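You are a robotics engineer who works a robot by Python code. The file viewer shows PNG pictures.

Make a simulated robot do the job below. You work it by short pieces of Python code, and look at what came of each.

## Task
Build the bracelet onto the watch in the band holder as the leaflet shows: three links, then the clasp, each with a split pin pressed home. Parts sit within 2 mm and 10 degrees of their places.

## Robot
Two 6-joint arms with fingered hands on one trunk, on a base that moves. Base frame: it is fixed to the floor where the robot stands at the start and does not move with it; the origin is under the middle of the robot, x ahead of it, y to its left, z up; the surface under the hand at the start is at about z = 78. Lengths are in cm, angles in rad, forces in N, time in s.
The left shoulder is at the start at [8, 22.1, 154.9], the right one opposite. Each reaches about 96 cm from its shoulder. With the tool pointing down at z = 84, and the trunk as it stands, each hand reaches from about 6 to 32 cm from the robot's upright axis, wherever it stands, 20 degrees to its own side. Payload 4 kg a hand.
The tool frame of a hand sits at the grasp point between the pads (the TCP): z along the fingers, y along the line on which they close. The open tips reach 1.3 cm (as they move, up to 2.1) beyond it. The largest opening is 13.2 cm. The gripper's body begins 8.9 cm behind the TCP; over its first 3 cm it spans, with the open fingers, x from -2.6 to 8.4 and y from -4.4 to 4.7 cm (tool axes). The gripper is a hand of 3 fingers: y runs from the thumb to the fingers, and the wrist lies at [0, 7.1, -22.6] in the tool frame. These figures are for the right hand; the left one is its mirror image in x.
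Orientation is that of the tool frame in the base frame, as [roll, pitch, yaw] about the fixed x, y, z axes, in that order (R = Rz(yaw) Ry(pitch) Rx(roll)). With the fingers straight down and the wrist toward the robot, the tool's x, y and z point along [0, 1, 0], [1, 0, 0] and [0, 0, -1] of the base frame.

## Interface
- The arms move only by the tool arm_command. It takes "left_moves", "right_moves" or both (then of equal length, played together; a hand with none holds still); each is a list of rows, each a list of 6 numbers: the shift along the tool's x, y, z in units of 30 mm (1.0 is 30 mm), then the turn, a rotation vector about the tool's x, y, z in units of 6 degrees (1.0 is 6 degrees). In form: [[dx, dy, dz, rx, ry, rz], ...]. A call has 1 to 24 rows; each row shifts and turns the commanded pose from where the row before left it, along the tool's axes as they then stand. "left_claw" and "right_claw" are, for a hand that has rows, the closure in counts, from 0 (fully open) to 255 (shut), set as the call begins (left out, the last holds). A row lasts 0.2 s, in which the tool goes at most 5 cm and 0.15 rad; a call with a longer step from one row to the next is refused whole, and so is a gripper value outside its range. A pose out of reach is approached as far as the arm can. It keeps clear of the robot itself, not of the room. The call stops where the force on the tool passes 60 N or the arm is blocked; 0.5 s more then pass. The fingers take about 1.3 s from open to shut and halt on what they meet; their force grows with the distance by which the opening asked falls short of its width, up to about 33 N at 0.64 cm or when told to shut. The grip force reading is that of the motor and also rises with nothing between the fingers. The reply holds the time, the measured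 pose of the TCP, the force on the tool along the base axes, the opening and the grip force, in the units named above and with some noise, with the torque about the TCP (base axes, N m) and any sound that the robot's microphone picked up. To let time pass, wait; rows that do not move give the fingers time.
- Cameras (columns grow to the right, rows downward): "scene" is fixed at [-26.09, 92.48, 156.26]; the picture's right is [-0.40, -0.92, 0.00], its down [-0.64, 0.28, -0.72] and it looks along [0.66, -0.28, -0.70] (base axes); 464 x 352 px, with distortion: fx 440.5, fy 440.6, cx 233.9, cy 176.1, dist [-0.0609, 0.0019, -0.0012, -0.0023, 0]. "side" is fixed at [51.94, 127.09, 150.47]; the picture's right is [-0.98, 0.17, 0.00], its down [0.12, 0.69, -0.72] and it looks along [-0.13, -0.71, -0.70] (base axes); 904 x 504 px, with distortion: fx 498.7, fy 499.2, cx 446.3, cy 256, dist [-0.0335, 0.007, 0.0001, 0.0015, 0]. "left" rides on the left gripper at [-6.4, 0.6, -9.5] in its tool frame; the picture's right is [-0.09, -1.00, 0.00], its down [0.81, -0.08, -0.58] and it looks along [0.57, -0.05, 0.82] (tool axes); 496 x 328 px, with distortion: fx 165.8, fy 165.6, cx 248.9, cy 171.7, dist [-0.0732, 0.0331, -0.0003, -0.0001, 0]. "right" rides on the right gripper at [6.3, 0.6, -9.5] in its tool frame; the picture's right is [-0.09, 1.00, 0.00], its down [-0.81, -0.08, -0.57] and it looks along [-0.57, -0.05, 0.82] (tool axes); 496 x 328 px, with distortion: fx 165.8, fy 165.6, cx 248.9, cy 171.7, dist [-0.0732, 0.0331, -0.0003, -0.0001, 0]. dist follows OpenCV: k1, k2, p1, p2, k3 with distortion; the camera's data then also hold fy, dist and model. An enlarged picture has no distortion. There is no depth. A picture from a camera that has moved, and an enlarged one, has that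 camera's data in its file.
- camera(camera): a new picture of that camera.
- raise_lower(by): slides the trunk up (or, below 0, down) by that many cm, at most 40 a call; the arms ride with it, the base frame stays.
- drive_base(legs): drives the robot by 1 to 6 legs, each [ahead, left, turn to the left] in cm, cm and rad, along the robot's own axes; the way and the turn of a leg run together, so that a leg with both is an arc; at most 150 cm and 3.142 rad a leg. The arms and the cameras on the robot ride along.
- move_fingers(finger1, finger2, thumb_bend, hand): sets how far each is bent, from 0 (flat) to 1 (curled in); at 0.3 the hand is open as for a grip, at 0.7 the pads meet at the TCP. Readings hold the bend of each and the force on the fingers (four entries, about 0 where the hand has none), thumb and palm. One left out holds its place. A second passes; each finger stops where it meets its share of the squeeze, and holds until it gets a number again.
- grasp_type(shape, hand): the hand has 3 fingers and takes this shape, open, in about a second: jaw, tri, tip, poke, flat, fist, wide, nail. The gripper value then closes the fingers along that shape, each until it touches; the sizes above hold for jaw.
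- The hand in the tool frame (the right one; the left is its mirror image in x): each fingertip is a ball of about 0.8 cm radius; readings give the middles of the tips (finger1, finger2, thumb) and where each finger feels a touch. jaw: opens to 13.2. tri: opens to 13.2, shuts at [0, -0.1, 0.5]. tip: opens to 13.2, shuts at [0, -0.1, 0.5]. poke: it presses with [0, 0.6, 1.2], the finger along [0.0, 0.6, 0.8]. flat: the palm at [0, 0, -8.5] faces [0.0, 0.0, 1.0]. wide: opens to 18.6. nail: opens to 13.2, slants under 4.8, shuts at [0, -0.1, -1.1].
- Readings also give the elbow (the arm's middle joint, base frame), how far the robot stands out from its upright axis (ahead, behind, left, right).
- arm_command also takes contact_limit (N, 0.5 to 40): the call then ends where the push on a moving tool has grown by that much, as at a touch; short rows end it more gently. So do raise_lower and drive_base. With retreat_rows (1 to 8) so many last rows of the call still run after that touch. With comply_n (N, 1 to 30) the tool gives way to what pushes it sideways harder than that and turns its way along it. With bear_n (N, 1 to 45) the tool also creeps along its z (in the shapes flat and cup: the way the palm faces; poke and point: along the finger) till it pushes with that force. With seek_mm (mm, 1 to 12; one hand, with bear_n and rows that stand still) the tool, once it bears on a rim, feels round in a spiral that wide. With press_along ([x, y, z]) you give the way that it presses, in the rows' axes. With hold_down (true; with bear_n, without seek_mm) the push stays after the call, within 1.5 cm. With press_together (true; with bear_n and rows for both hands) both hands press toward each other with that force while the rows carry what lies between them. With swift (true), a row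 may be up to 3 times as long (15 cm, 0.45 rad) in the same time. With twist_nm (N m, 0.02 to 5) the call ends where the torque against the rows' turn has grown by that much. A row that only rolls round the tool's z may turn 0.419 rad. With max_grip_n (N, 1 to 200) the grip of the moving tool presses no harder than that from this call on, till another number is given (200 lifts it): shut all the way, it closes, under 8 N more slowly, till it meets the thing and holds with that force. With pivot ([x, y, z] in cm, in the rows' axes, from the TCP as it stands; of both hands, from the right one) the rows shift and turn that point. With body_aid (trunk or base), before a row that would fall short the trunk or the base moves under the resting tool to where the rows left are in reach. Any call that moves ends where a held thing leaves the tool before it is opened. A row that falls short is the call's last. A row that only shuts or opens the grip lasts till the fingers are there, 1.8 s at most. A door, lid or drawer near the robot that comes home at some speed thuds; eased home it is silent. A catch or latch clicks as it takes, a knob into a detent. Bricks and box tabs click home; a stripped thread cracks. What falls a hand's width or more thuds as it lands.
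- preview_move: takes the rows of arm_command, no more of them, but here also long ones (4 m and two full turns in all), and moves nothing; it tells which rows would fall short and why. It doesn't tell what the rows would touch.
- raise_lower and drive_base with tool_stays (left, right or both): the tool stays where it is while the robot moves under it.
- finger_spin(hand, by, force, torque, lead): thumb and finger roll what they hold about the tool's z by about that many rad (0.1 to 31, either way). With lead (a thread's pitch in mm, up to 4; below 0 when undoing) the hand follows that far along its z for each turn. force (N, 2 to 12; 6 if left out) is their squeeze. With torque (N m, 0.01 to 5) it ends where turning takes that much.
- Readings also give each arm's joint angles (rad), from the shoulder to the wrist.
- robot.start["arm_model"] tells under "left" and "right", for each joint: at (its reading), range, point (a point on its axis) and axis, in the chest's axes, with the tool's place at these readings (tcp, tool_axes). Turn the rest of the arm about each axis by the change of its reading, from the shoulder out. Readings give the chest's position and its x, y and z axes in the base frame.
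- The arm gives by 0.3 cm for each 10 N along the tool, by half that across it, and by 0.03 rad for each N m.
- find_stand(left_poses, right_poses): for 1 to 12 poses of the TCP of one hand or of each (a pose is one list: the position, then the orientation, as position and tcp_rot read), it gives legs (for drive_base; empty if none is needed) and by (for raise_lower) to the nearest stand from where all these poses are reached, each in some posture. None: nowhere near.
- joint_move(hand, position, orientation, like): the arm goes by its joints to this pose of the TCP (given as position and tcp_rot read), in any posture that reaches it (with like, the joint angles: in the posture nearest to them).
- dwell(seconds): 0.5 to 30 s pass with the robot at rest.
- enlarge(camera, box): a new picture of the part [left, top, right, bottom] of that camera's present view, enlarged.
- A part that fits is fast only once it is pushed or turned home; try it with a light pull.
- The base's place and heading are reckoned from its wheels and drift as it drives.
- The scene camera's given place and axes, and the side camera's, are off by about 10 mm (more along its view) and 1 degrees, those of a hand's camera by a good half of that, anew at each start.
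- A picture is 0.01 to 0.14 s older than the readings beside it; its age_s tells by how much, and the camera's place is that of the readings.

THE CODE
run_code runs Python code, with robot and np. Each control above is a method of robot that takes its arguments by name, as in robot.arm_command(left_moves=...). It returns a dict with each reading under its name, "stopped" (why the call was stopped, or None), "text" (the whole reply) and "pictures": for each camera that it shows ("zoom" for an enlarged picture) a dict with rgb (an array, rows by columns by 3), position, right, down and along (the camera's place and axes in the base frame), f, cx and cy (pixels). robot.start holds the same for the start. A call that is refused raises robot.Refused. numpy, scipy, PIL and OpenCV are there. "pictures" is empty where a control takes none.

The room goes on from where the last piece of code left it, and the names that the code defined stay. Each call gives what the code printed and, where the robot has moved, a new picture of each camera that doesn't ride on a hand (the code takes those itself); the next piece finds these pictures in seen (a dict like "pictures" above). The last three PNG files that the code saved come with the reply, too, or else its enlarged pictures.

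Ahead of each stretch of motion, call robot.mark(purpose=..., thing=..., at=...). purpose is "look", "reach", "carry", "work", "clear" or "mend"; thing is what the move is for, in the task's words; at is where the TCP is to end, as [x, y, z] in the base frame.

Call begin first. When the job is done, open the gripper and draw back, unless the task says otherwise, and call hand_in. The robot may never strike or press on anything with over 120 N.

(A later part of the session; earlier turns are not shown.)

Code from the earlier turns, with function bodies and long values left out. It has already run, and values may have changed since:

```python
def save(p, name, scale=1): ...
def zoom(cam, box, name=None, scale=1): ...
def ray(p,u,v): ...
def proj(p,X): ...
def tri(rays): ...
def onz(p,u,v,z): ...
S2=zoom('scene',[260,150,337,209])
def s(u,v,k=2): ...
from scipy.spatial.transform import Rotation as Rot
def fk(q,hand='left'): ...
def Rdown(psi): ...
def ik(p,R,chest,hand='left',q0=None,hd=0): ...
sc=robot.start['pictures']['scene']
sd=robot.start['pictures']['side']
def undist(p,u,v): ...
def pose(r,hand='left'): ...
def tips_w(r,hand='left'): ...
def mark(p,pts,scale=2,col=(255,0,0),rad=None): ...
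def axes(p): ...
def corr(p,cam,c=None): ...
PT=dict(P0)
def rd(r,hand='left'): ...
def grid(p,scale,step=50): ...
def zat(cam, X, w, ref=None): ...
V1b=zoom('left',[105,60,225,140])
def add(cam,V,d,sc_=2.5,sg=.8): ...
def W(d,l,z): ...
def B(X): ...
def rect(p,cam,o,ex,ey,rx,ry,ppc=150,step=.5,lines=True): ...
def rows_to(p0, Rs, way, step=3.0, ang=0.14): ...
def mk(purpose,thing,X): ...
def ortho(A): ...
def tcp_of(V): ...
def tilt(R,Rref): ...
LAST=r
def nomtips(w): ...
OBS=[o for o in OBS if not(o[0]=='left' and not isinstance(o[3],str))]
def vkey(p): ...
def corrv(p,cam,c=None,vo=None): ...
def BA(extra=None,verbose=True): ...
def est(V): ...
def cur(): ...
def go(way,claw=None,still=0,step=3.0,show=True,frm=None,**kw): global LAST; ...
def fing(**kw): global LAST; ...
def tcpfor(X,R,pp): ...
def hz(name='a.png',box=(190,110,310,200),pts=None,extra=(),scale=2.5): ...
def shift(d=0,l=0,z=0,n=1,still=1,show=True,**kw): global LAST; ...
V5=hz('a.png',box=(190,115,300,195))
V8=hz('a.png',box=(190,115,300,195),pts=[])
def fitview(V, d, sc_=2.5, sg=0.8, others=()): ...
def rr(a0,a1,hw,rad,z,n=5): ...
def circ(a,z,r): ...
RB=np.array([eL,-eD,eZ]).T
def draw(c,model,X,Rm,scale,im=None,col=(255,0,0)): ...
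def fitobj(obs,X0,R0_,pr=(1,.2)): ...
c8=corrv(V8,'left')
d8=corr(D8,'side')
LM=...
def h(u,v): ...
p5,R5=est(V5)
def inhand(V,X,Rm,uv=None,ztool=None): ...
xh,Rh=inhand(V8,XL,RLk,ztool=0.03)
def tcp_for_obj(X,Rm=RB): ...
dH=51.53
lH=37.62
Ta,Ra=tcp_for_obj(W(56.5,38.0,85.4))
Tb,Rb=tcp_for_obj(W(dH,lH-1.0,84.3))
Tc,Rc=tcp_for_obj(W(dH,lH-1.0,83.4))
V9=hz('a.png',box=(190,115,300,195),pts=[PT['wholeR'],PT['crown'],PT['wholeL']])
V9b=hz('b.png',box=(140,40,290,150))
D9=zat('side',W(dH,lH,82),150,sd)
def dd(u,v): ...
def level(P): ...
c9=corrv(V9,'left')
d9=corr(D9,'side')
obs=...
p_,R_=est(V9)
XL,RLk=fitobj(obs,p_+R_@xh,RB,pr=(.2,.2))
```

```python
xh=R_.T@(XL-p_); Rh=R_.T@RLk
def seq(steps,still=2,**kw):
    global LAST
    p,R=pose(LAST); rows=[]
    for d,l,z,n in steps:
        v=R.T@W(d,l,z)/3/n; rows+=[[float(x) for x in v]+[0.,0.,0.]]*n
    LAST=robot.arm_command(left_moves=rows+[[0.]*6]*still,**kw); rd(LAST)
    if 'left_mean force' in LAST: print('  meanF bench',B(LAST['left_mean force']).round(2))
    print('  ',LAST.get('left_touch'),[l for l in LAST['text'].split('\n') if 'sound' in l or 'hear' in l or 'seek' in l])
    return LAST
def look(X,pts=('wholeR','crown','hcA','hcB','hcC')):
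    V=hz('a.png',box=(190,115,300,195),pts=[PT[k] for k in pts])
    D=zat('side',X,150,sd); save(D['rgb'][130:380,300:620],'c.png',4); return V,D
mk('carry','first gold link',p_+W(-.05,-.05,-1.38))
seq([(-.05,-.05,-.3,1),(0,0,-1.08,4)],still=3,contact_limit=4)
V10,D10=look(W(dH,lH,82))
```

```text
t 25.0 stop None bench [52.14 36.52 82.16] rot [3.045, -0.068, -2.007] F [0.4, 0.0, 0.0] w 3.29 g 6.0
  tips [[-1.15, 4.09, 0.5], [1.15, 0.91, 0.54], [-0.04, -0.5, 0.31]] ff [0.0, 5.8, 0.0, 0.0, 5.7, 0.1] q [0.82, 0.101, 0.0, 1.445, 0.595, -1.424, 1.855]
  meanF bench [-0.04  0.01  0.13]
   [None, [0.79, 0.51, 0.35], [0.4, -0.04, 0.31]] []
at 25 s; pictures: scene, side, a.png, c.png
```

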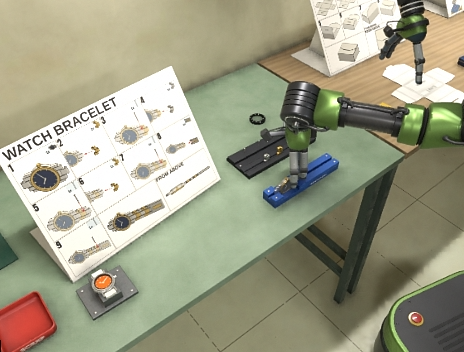

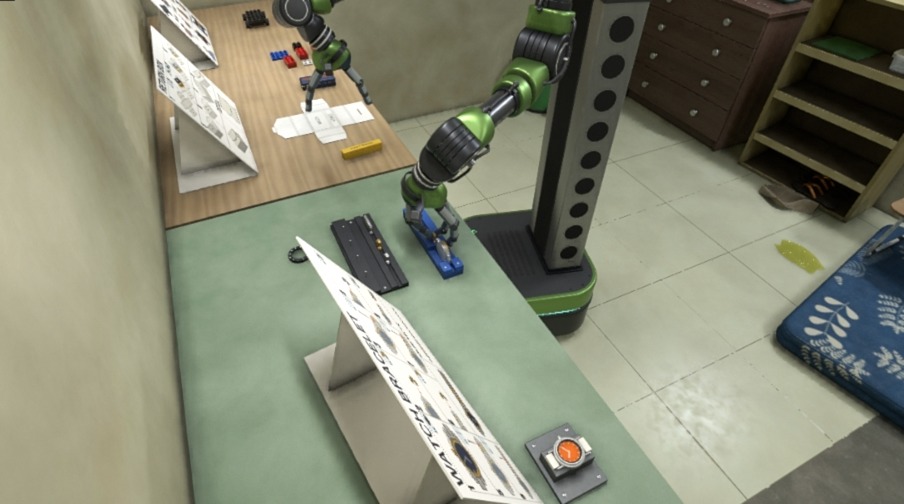

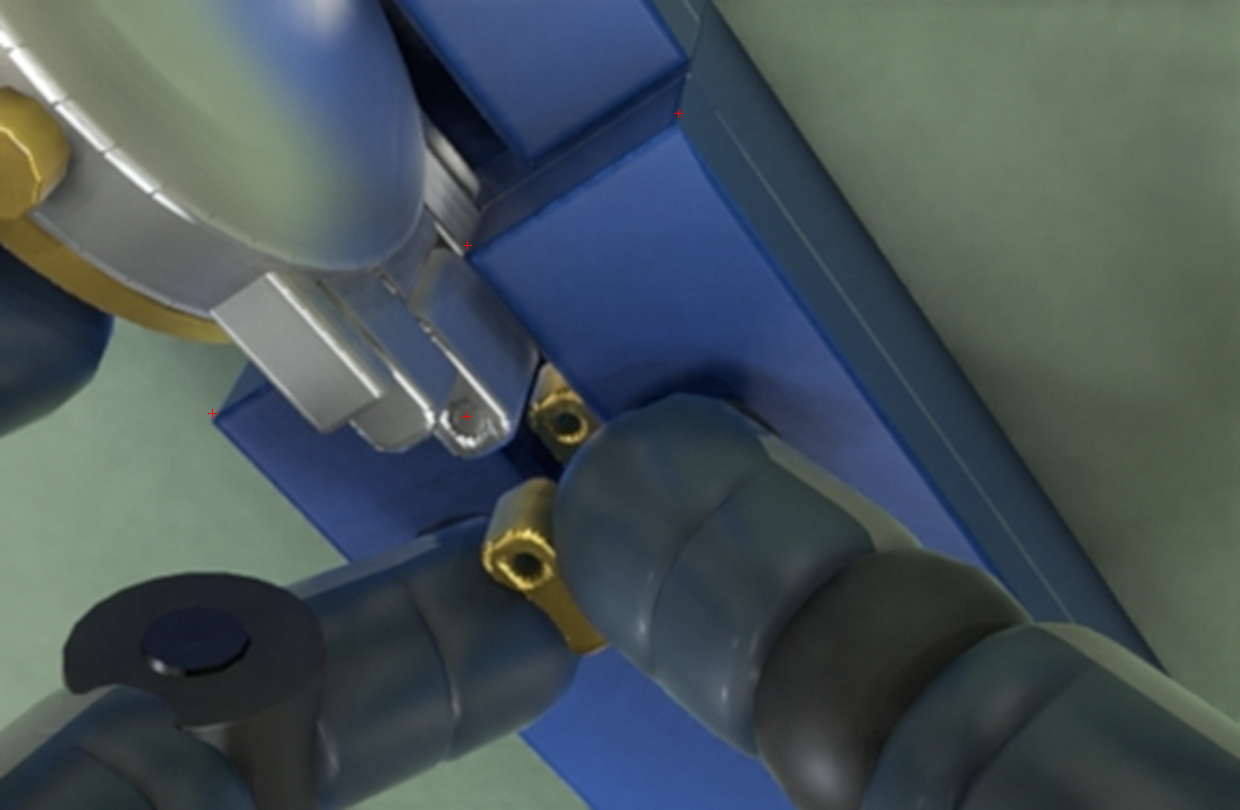

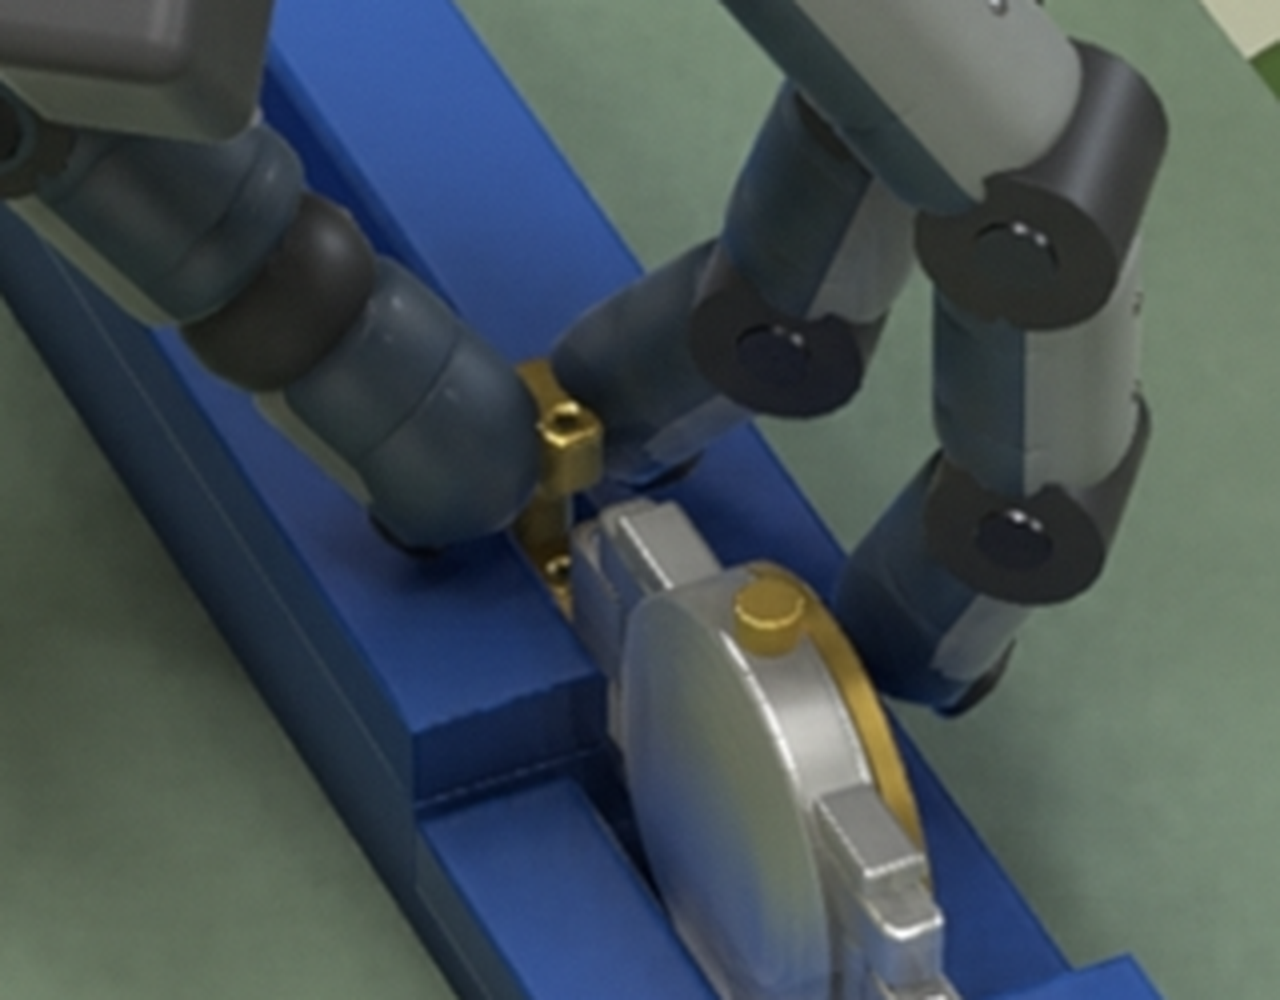

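```python
V10b=hz('b.png',box=(120,40,290,160),pts=[PT[k] for k in ('wholeL','hs1','hs2','hcD','hcE','crown','hcA')])
fitview(V10,{'wholeR':(466,420),'hcA':(680,123),'hcB':(471,255),'hcC':(215,421)})
def stereo(V,D,hv,dv,Xp=None):
    c=corrv(V,'left'); d=corr(D,'side')
    obs=[(c,m,h(*uv),.8) for m,uv in hv]+[(d,m,dd(*uv),1) for m,uv in dv]
    p_,R_=est(V); print('pred',B(p_+R_@xh).round(2),tilt(R_@Rh,RB))
    return fitobj(obs,p_+R_@xh,R_@Rh,pr=(.1,.05))
TH=(0,0,0); LH=(0,0,-1.8)
stereo(V10,D10,[(TH,(526,566)),(LH,(567,423))],[(TH,(566,417)),(LH,(560,570))])
```

```text
view off [0.026 0.05  0.01 ] res [ 0.9  1.4 -0.3 -0.3 -0.6 -0.8  0.  -0.4]
pred [51.6  36.78 82.25] [-0.05 -0.25  0.63]
obj [51.61 36.79 82.26] rot about D,L,Z [-0.66  0.33 -0.  ] sd [0.02 0.04 0.05] [0.7 0.6 2.9] res [-0.3  0.3  0.3 -0.  -0.9  0.3  0.7  0.3]
at 25 s; pictures: b.png
```

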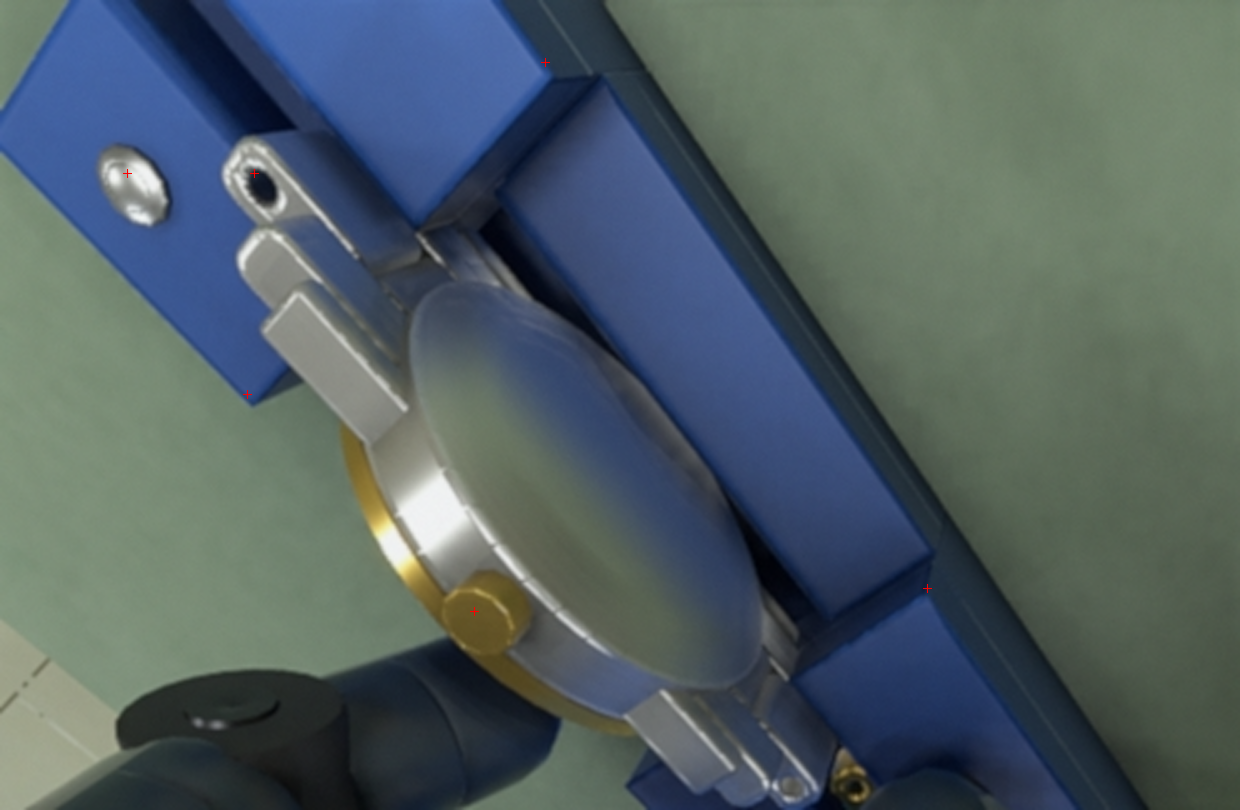

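```python
fitview(V10,{'wholeR':(466,420),'hcA':(680,123),'hcB':(471,255),'hcC':(215,421)},others=[(V10b,{'hs2':(134,185),'wholeL':(261,187),'crown':(479,620),'hcD':(551,75),'hcE':(252,405)})])
XL,RLk=stereo(V10,D10,[(TH,(526,566)),(LH,(567,423))],[(TH,(566,417)),(LH,(560,570))])
seq([(-.04,.05,-.13,1)],still=4)
V11,D11=look(W(dH,lH,82))
```

```text
view off [0.043 0.069 0.038] res [ 1.   1.5 -0.6  0.2 -0.6 -0.4  0.4 -0.2  0.2 -0.1 -0.1 -0.4  0.  -0.4
 -0.7  0.3  0.3 -0.9]
pred [51.62 36.8  82.28] [-0.09 -0.27  0.59]
obj [51.62 36.79 82.27] rot about D,L,Z [-0.61  0.29 -0.  ] sd [0.02 0.04 0.05] [0.7 0.6 2.9] res [-0.3  0.2  0.3 -0.1 -0.9  0.2  0.6  0.2]
t 26.1 stop None bench [52.12 36.66 81.93] rot [3.045, -0.068, -2.007] F [0.1, -1.1, 2.3] w 3.26 g 6.1
  tips [[-1.15, 4.09, 0.5], [1.15, 0.91, 0.54], [-0.04, -0.5, 0.31]] ff [0.1, 6.0, 0.1, 0.1, 6.4, 0.0] q [0.82, 0.101, 0.0, 1.443, 0.595, -1.424, 1.852]
  meanF bench [ 0.46 -0.27  1.78]
   [None, [0.74, 0.47, 0.43], [0.4, 0.0, 0.45]] []
at 26 s; pictures: scene, side, a.png, c.png
```

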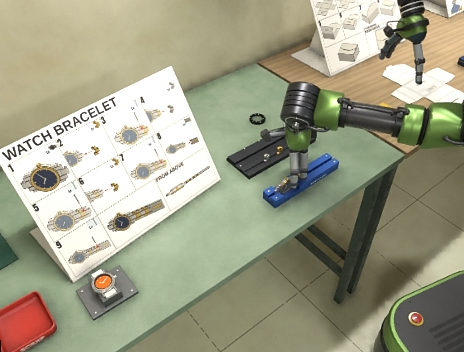

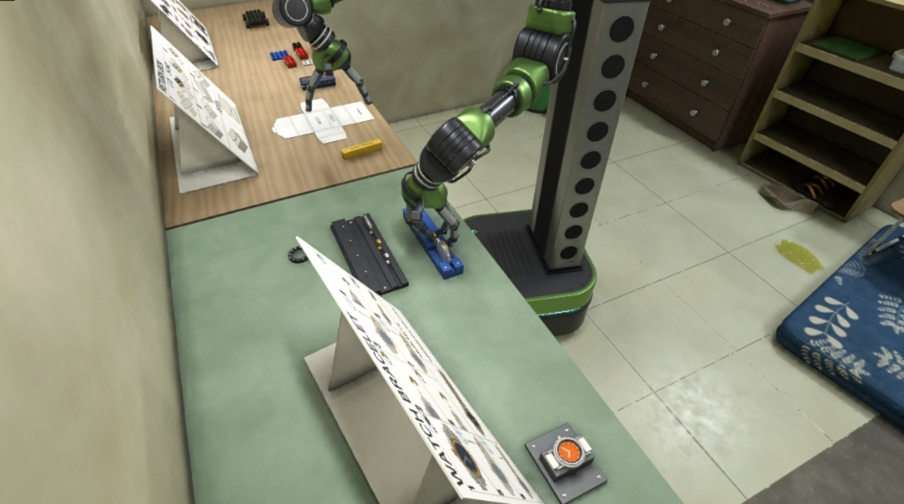

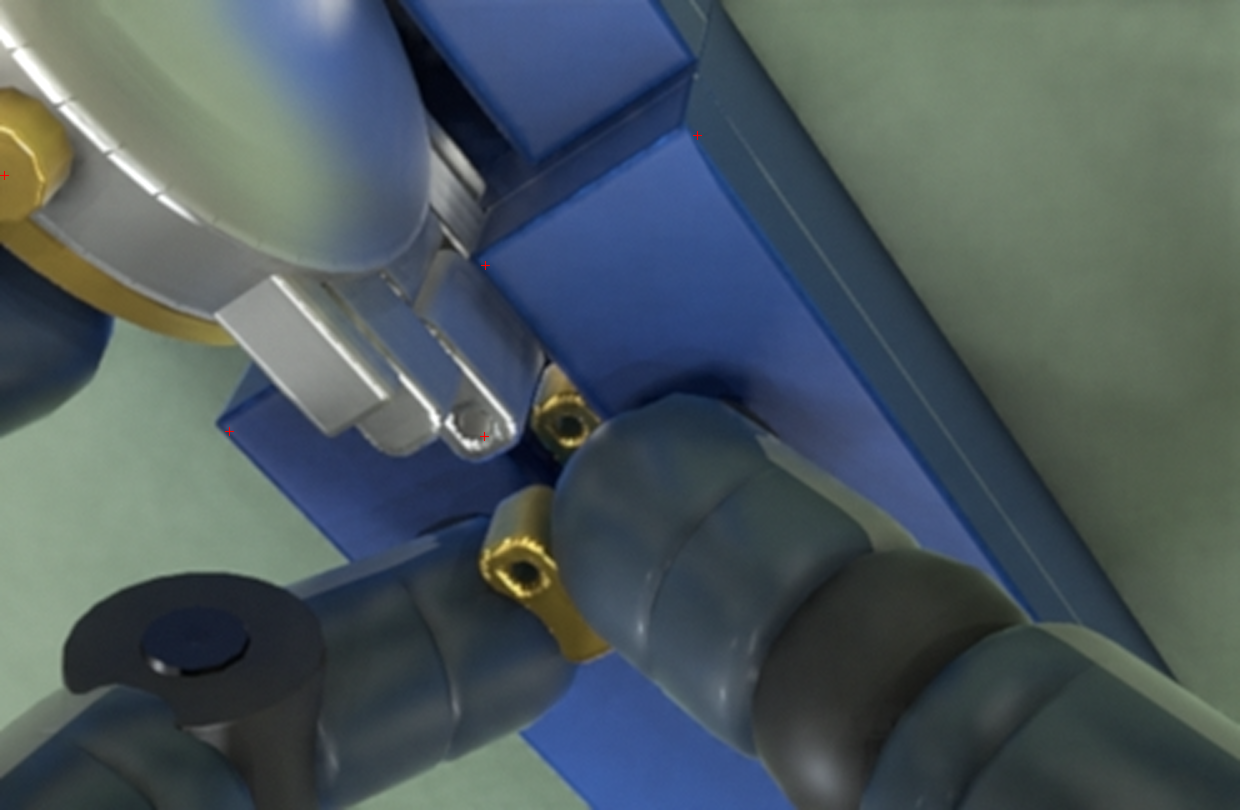

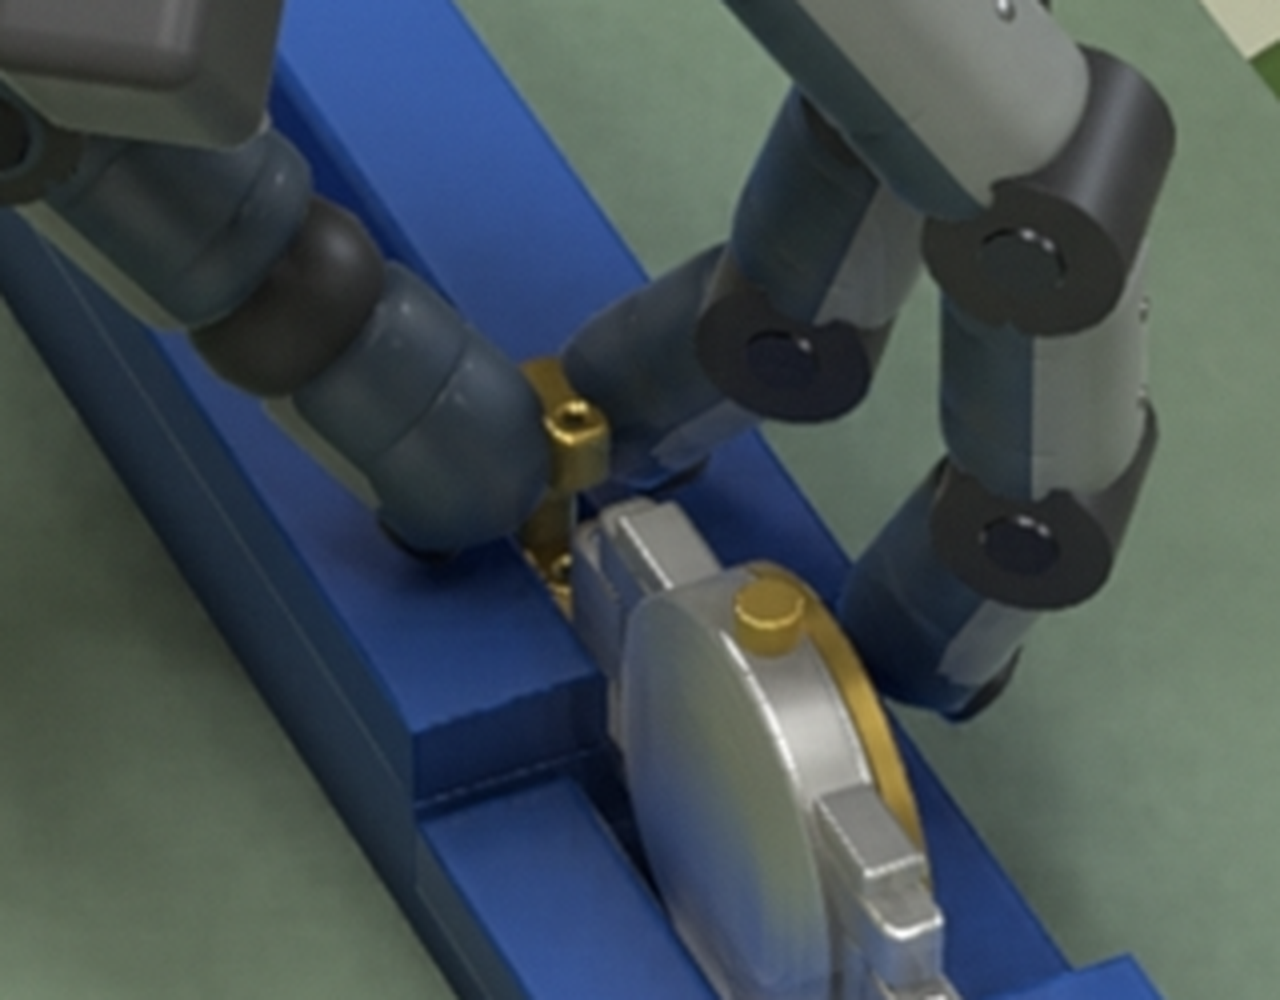

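```python
fitview(V11,{'wholeR':(472,423),'hcA':(686,126),'hcB':(477,258),'hcC':(219,424)})
XL,RLk=stereo(V11,D11,[(TH,(524,573)),(LH,(569,426))],[(TH,(574,415)),(LH,(563,570))])
e=B(PT['wholeR']-XL); print(e)
mk('work','first gold link',pose(LAST)[0]+W(0,e[1],.05))
seq([(0,.1,.06,1),(0,e[1]-.1,0,5)],still=3,contact_limit=4)
V12,D12=look(W(dH,lH,82))
```

```text
view off [ 0.03  -0.075  0.036] res [ 0.6  1.5 -0.1 -0.1 -0.7 -0.7  0.3 -0.6]
pred [51.58 36.81 82.22] [ 0.01 -0.14  0.69]
obj [51.55 36.79 82.25] rot about D,L,Z [-0.44 -1.01 -0.  ] sd [0.02 0.04 0.05] [0.7 0.6 2.9] res [-0.4  0.2  0.3  0.1 -1.2  0.4  0.7  0.4]
[ 0.01741258  0.79360341 -0.74971551]
t 28.1 stop None bench [52.11 37.44 82.  ] rot [3.045, -0.068, -2.007] F [1.4, -0.9, 1.9] w 3.29 g 6.1
  tips [[-1.15, 4.09, 0.5], [1.15, 0.91, 0.54], [-0.04, -0.5, 0.31]] ff [0.1, 6.1, 0.0, 0.0, 6.6, 0.0] q [0.838, 0.112, 0.0, 1.431, 0.597, -1.433, 1.84]
  meanF bench [ 0.4  -1.13  2.68]
   [None, [0.79, 0.55, 0.39], [0.37, 0.0, 0.47]] []
at 28 s; pictures: scene, side, a.png, c.png
```

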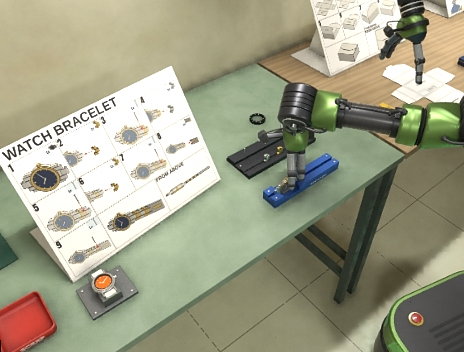

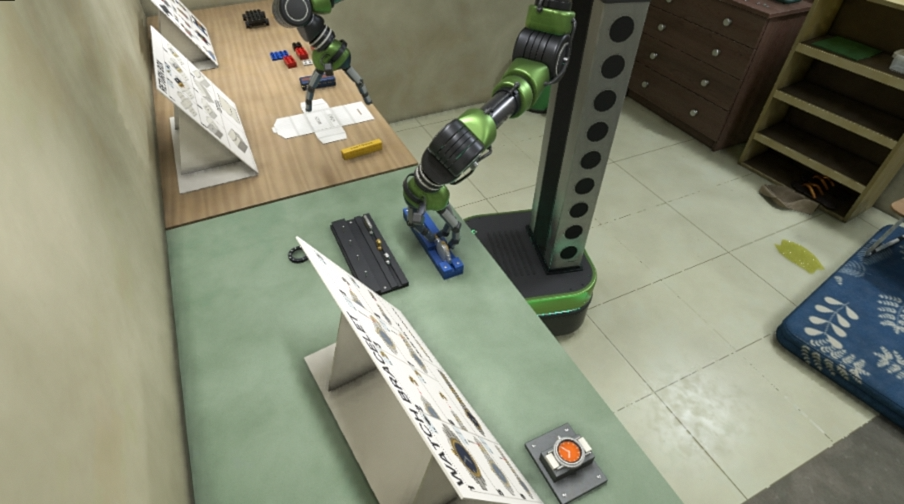

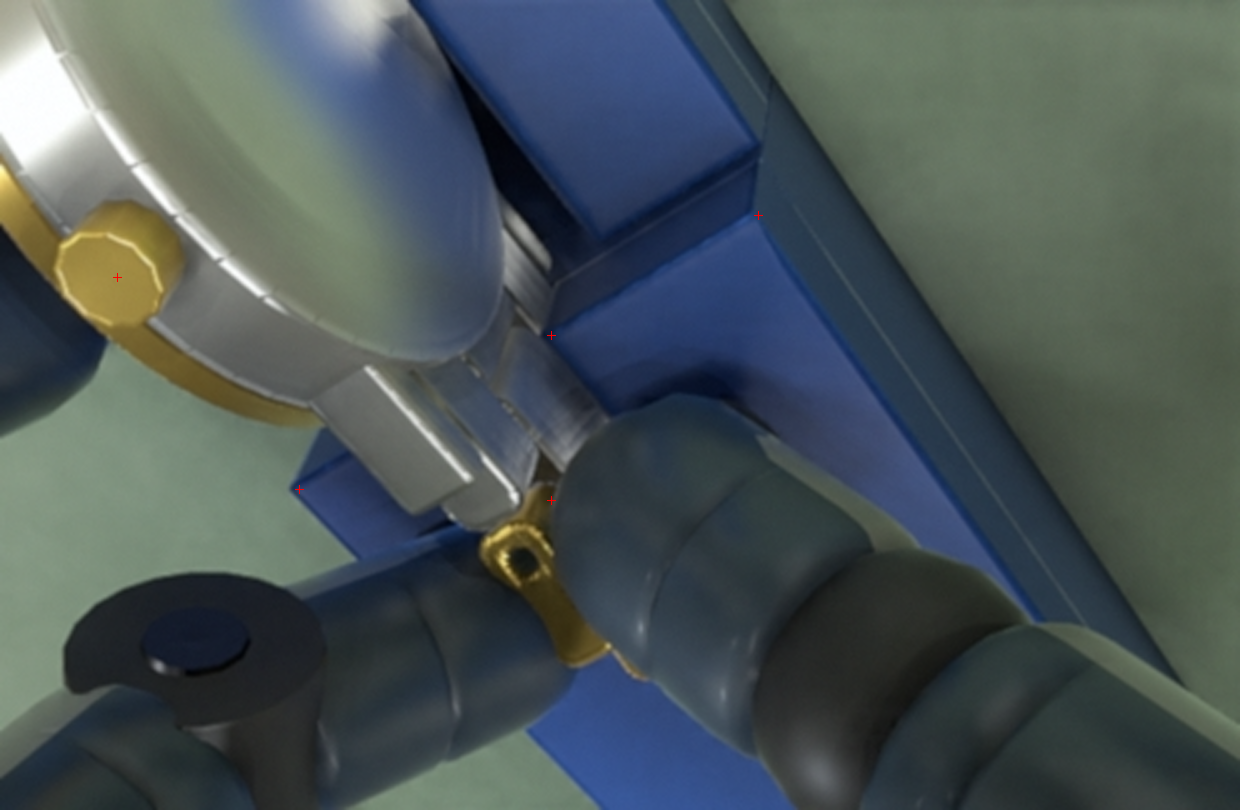

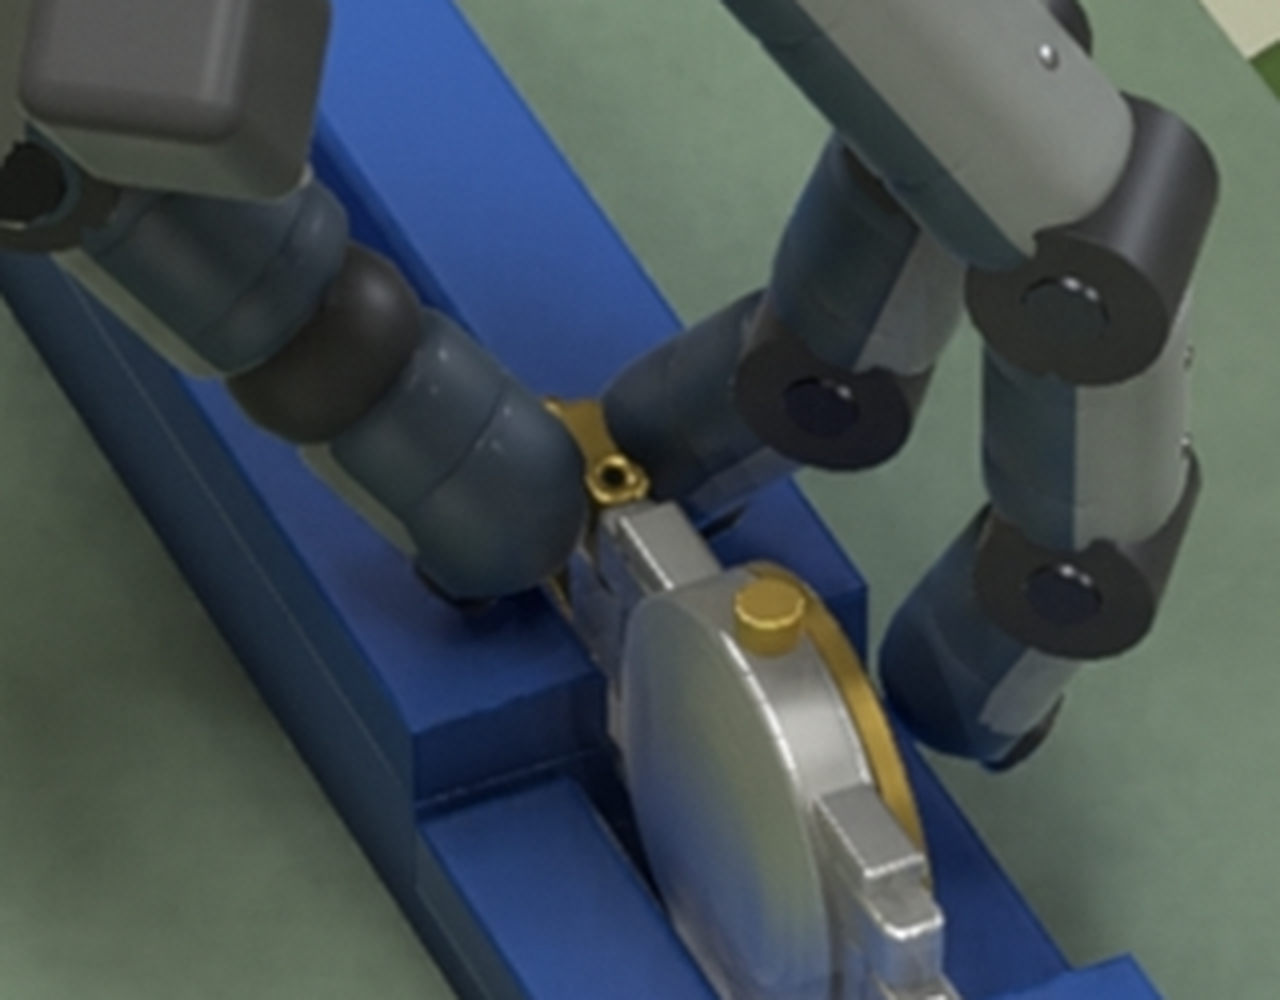

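```python
fitview(V12,{'crown':(110,279),'hcA':(754,215),'hcB':(547,338),'hcC':(293,489)})
V12z=zoom('left',(205,150,288,205)); c=corrv(V12z,'left'); c12=corrv(V12,'left'); d12=corr(D12,'side')
obs=[(c12,TH,h(520,563),.8),(c12,(-.85,0,0),h(597,660),2),(d12,TH,dd(615,476),1),(d12,(-.85,0,0),dd(578,401),1.5)]
p_,R_=est(V12)
XL,RLk=fitobj(obs,p_+R_@xh,RB,pr=(.1,.3))
save(draw(c,LM,XL,RLk,2.5),'a.png'); save(c,'b.png',2.5)
S12=zat('scene',W(dH,lH,82),77,sc); save(draw(corr(S12,'scene'),LM,XL,RLk,2.5),'c.png')
```

```text
view off [ 0.015 -0.016 -0.03 ] res [ 0.  -0.1 -0.2  0.3 -0.2 -0.7  0.4  0.6]
obj [51.51 37.62 82.22] rot about D,L,Z [-11.37  -0.     1.01] sd [0.03 0.04 0.05] [ 6.6 16.5  3.6] res [-0.   0.2 -1.2 -0.3 -0.6 -0.2 -1.2  0.4]
at 28 s; pictures: a.png, b.png, c.png
```

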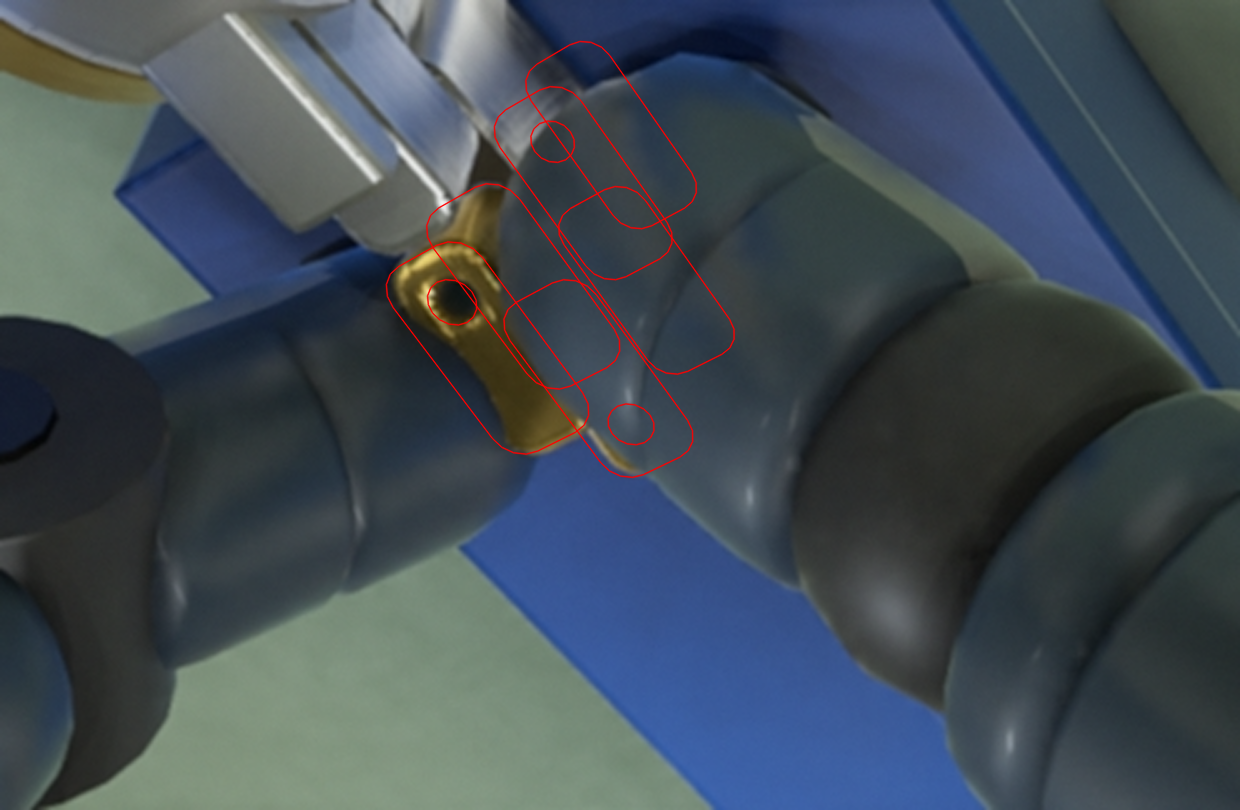

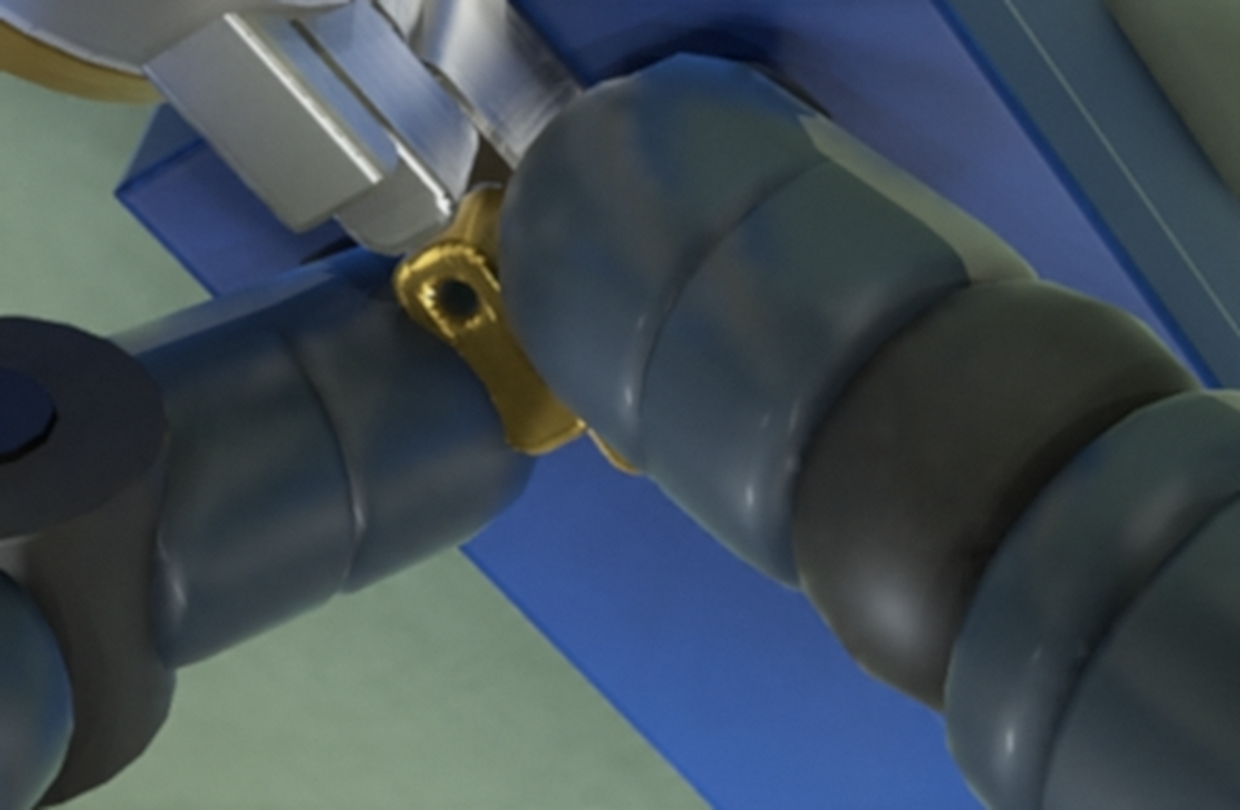

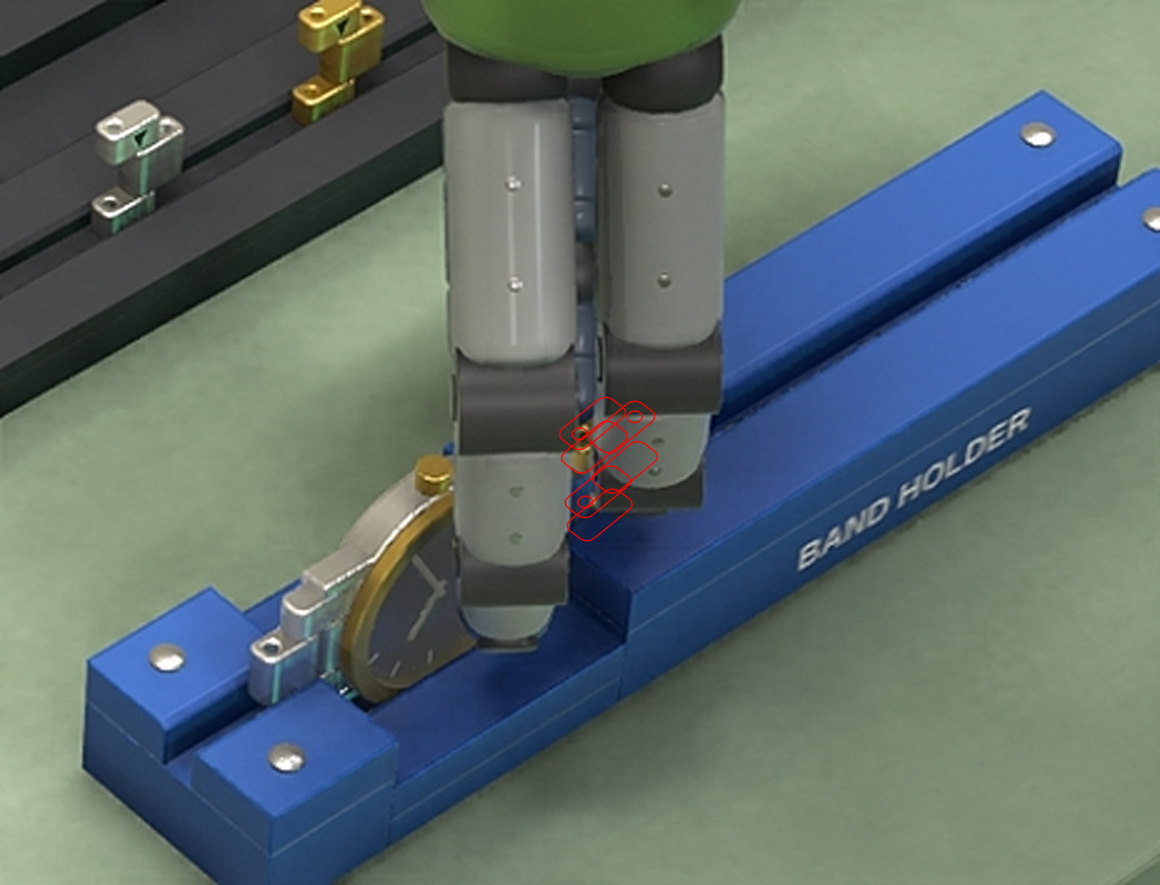

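```python
def turn_about(X,rv_bench_deg,pre=(0,0,0),post=(0,0,0),n=4,frm=None,**kw):
    p,R=cur() if frm is None else frm
    p1=p+W(*pre); X1=np.array(X)+W(*pre); way=[(p1,R,1)] if np.any(pre) else []
    for i in range(1,n+1):
        Q=Rot.from_rotvec(np.radians(W(*rv_bench_deg))*i/n).as_matrix()
        way.append((X1+Q@(p1-X1)+W(*post)*i/n,Q@R,1))
    go(way,frm=(p,R),still=3,**kw)
    if 'left_mean force' in LAST: print('  meanF bench',B(LAST['left_mean force']).round(2))
xh=R_.T@(XL-p_); Rh=R_.T@RLk
mk('mend','first gold link',p_+W(0,.1,0))
turn_about(XL+W(0,.1,0),(11,0,0),pre=(0,0,.08),post=(.04,-.02,0),n=5,contact_limit=5)
V13,D13=look(W(dH,lH,82))
V13z=zoom('left',(205,150,288,205)); save(V13z,'b.png',2.5)
```

```text
t 30.1 stop None bench [52.13 37.48 82.  ] rot [2.921, 0.079, -2.002] F [-0.1, 0.2, 1.0] w 3.28 g 6.0
  tips [[-1.15, 4.09, 0.5], [1.15, 0.91, 0.54], [-0.06, -0.48, 0.18]] ff [0.1, 6.0, 0.0, 0.0, 6.0, 0.0] q [0.744, 0.049, 0.0, 1.52, 0.422, -1.321, 1.89]
  meanF bench [-0.12 -0.04  0.87]
at 30 s; pictures: scene, side, a.png, c.png, b.png
```

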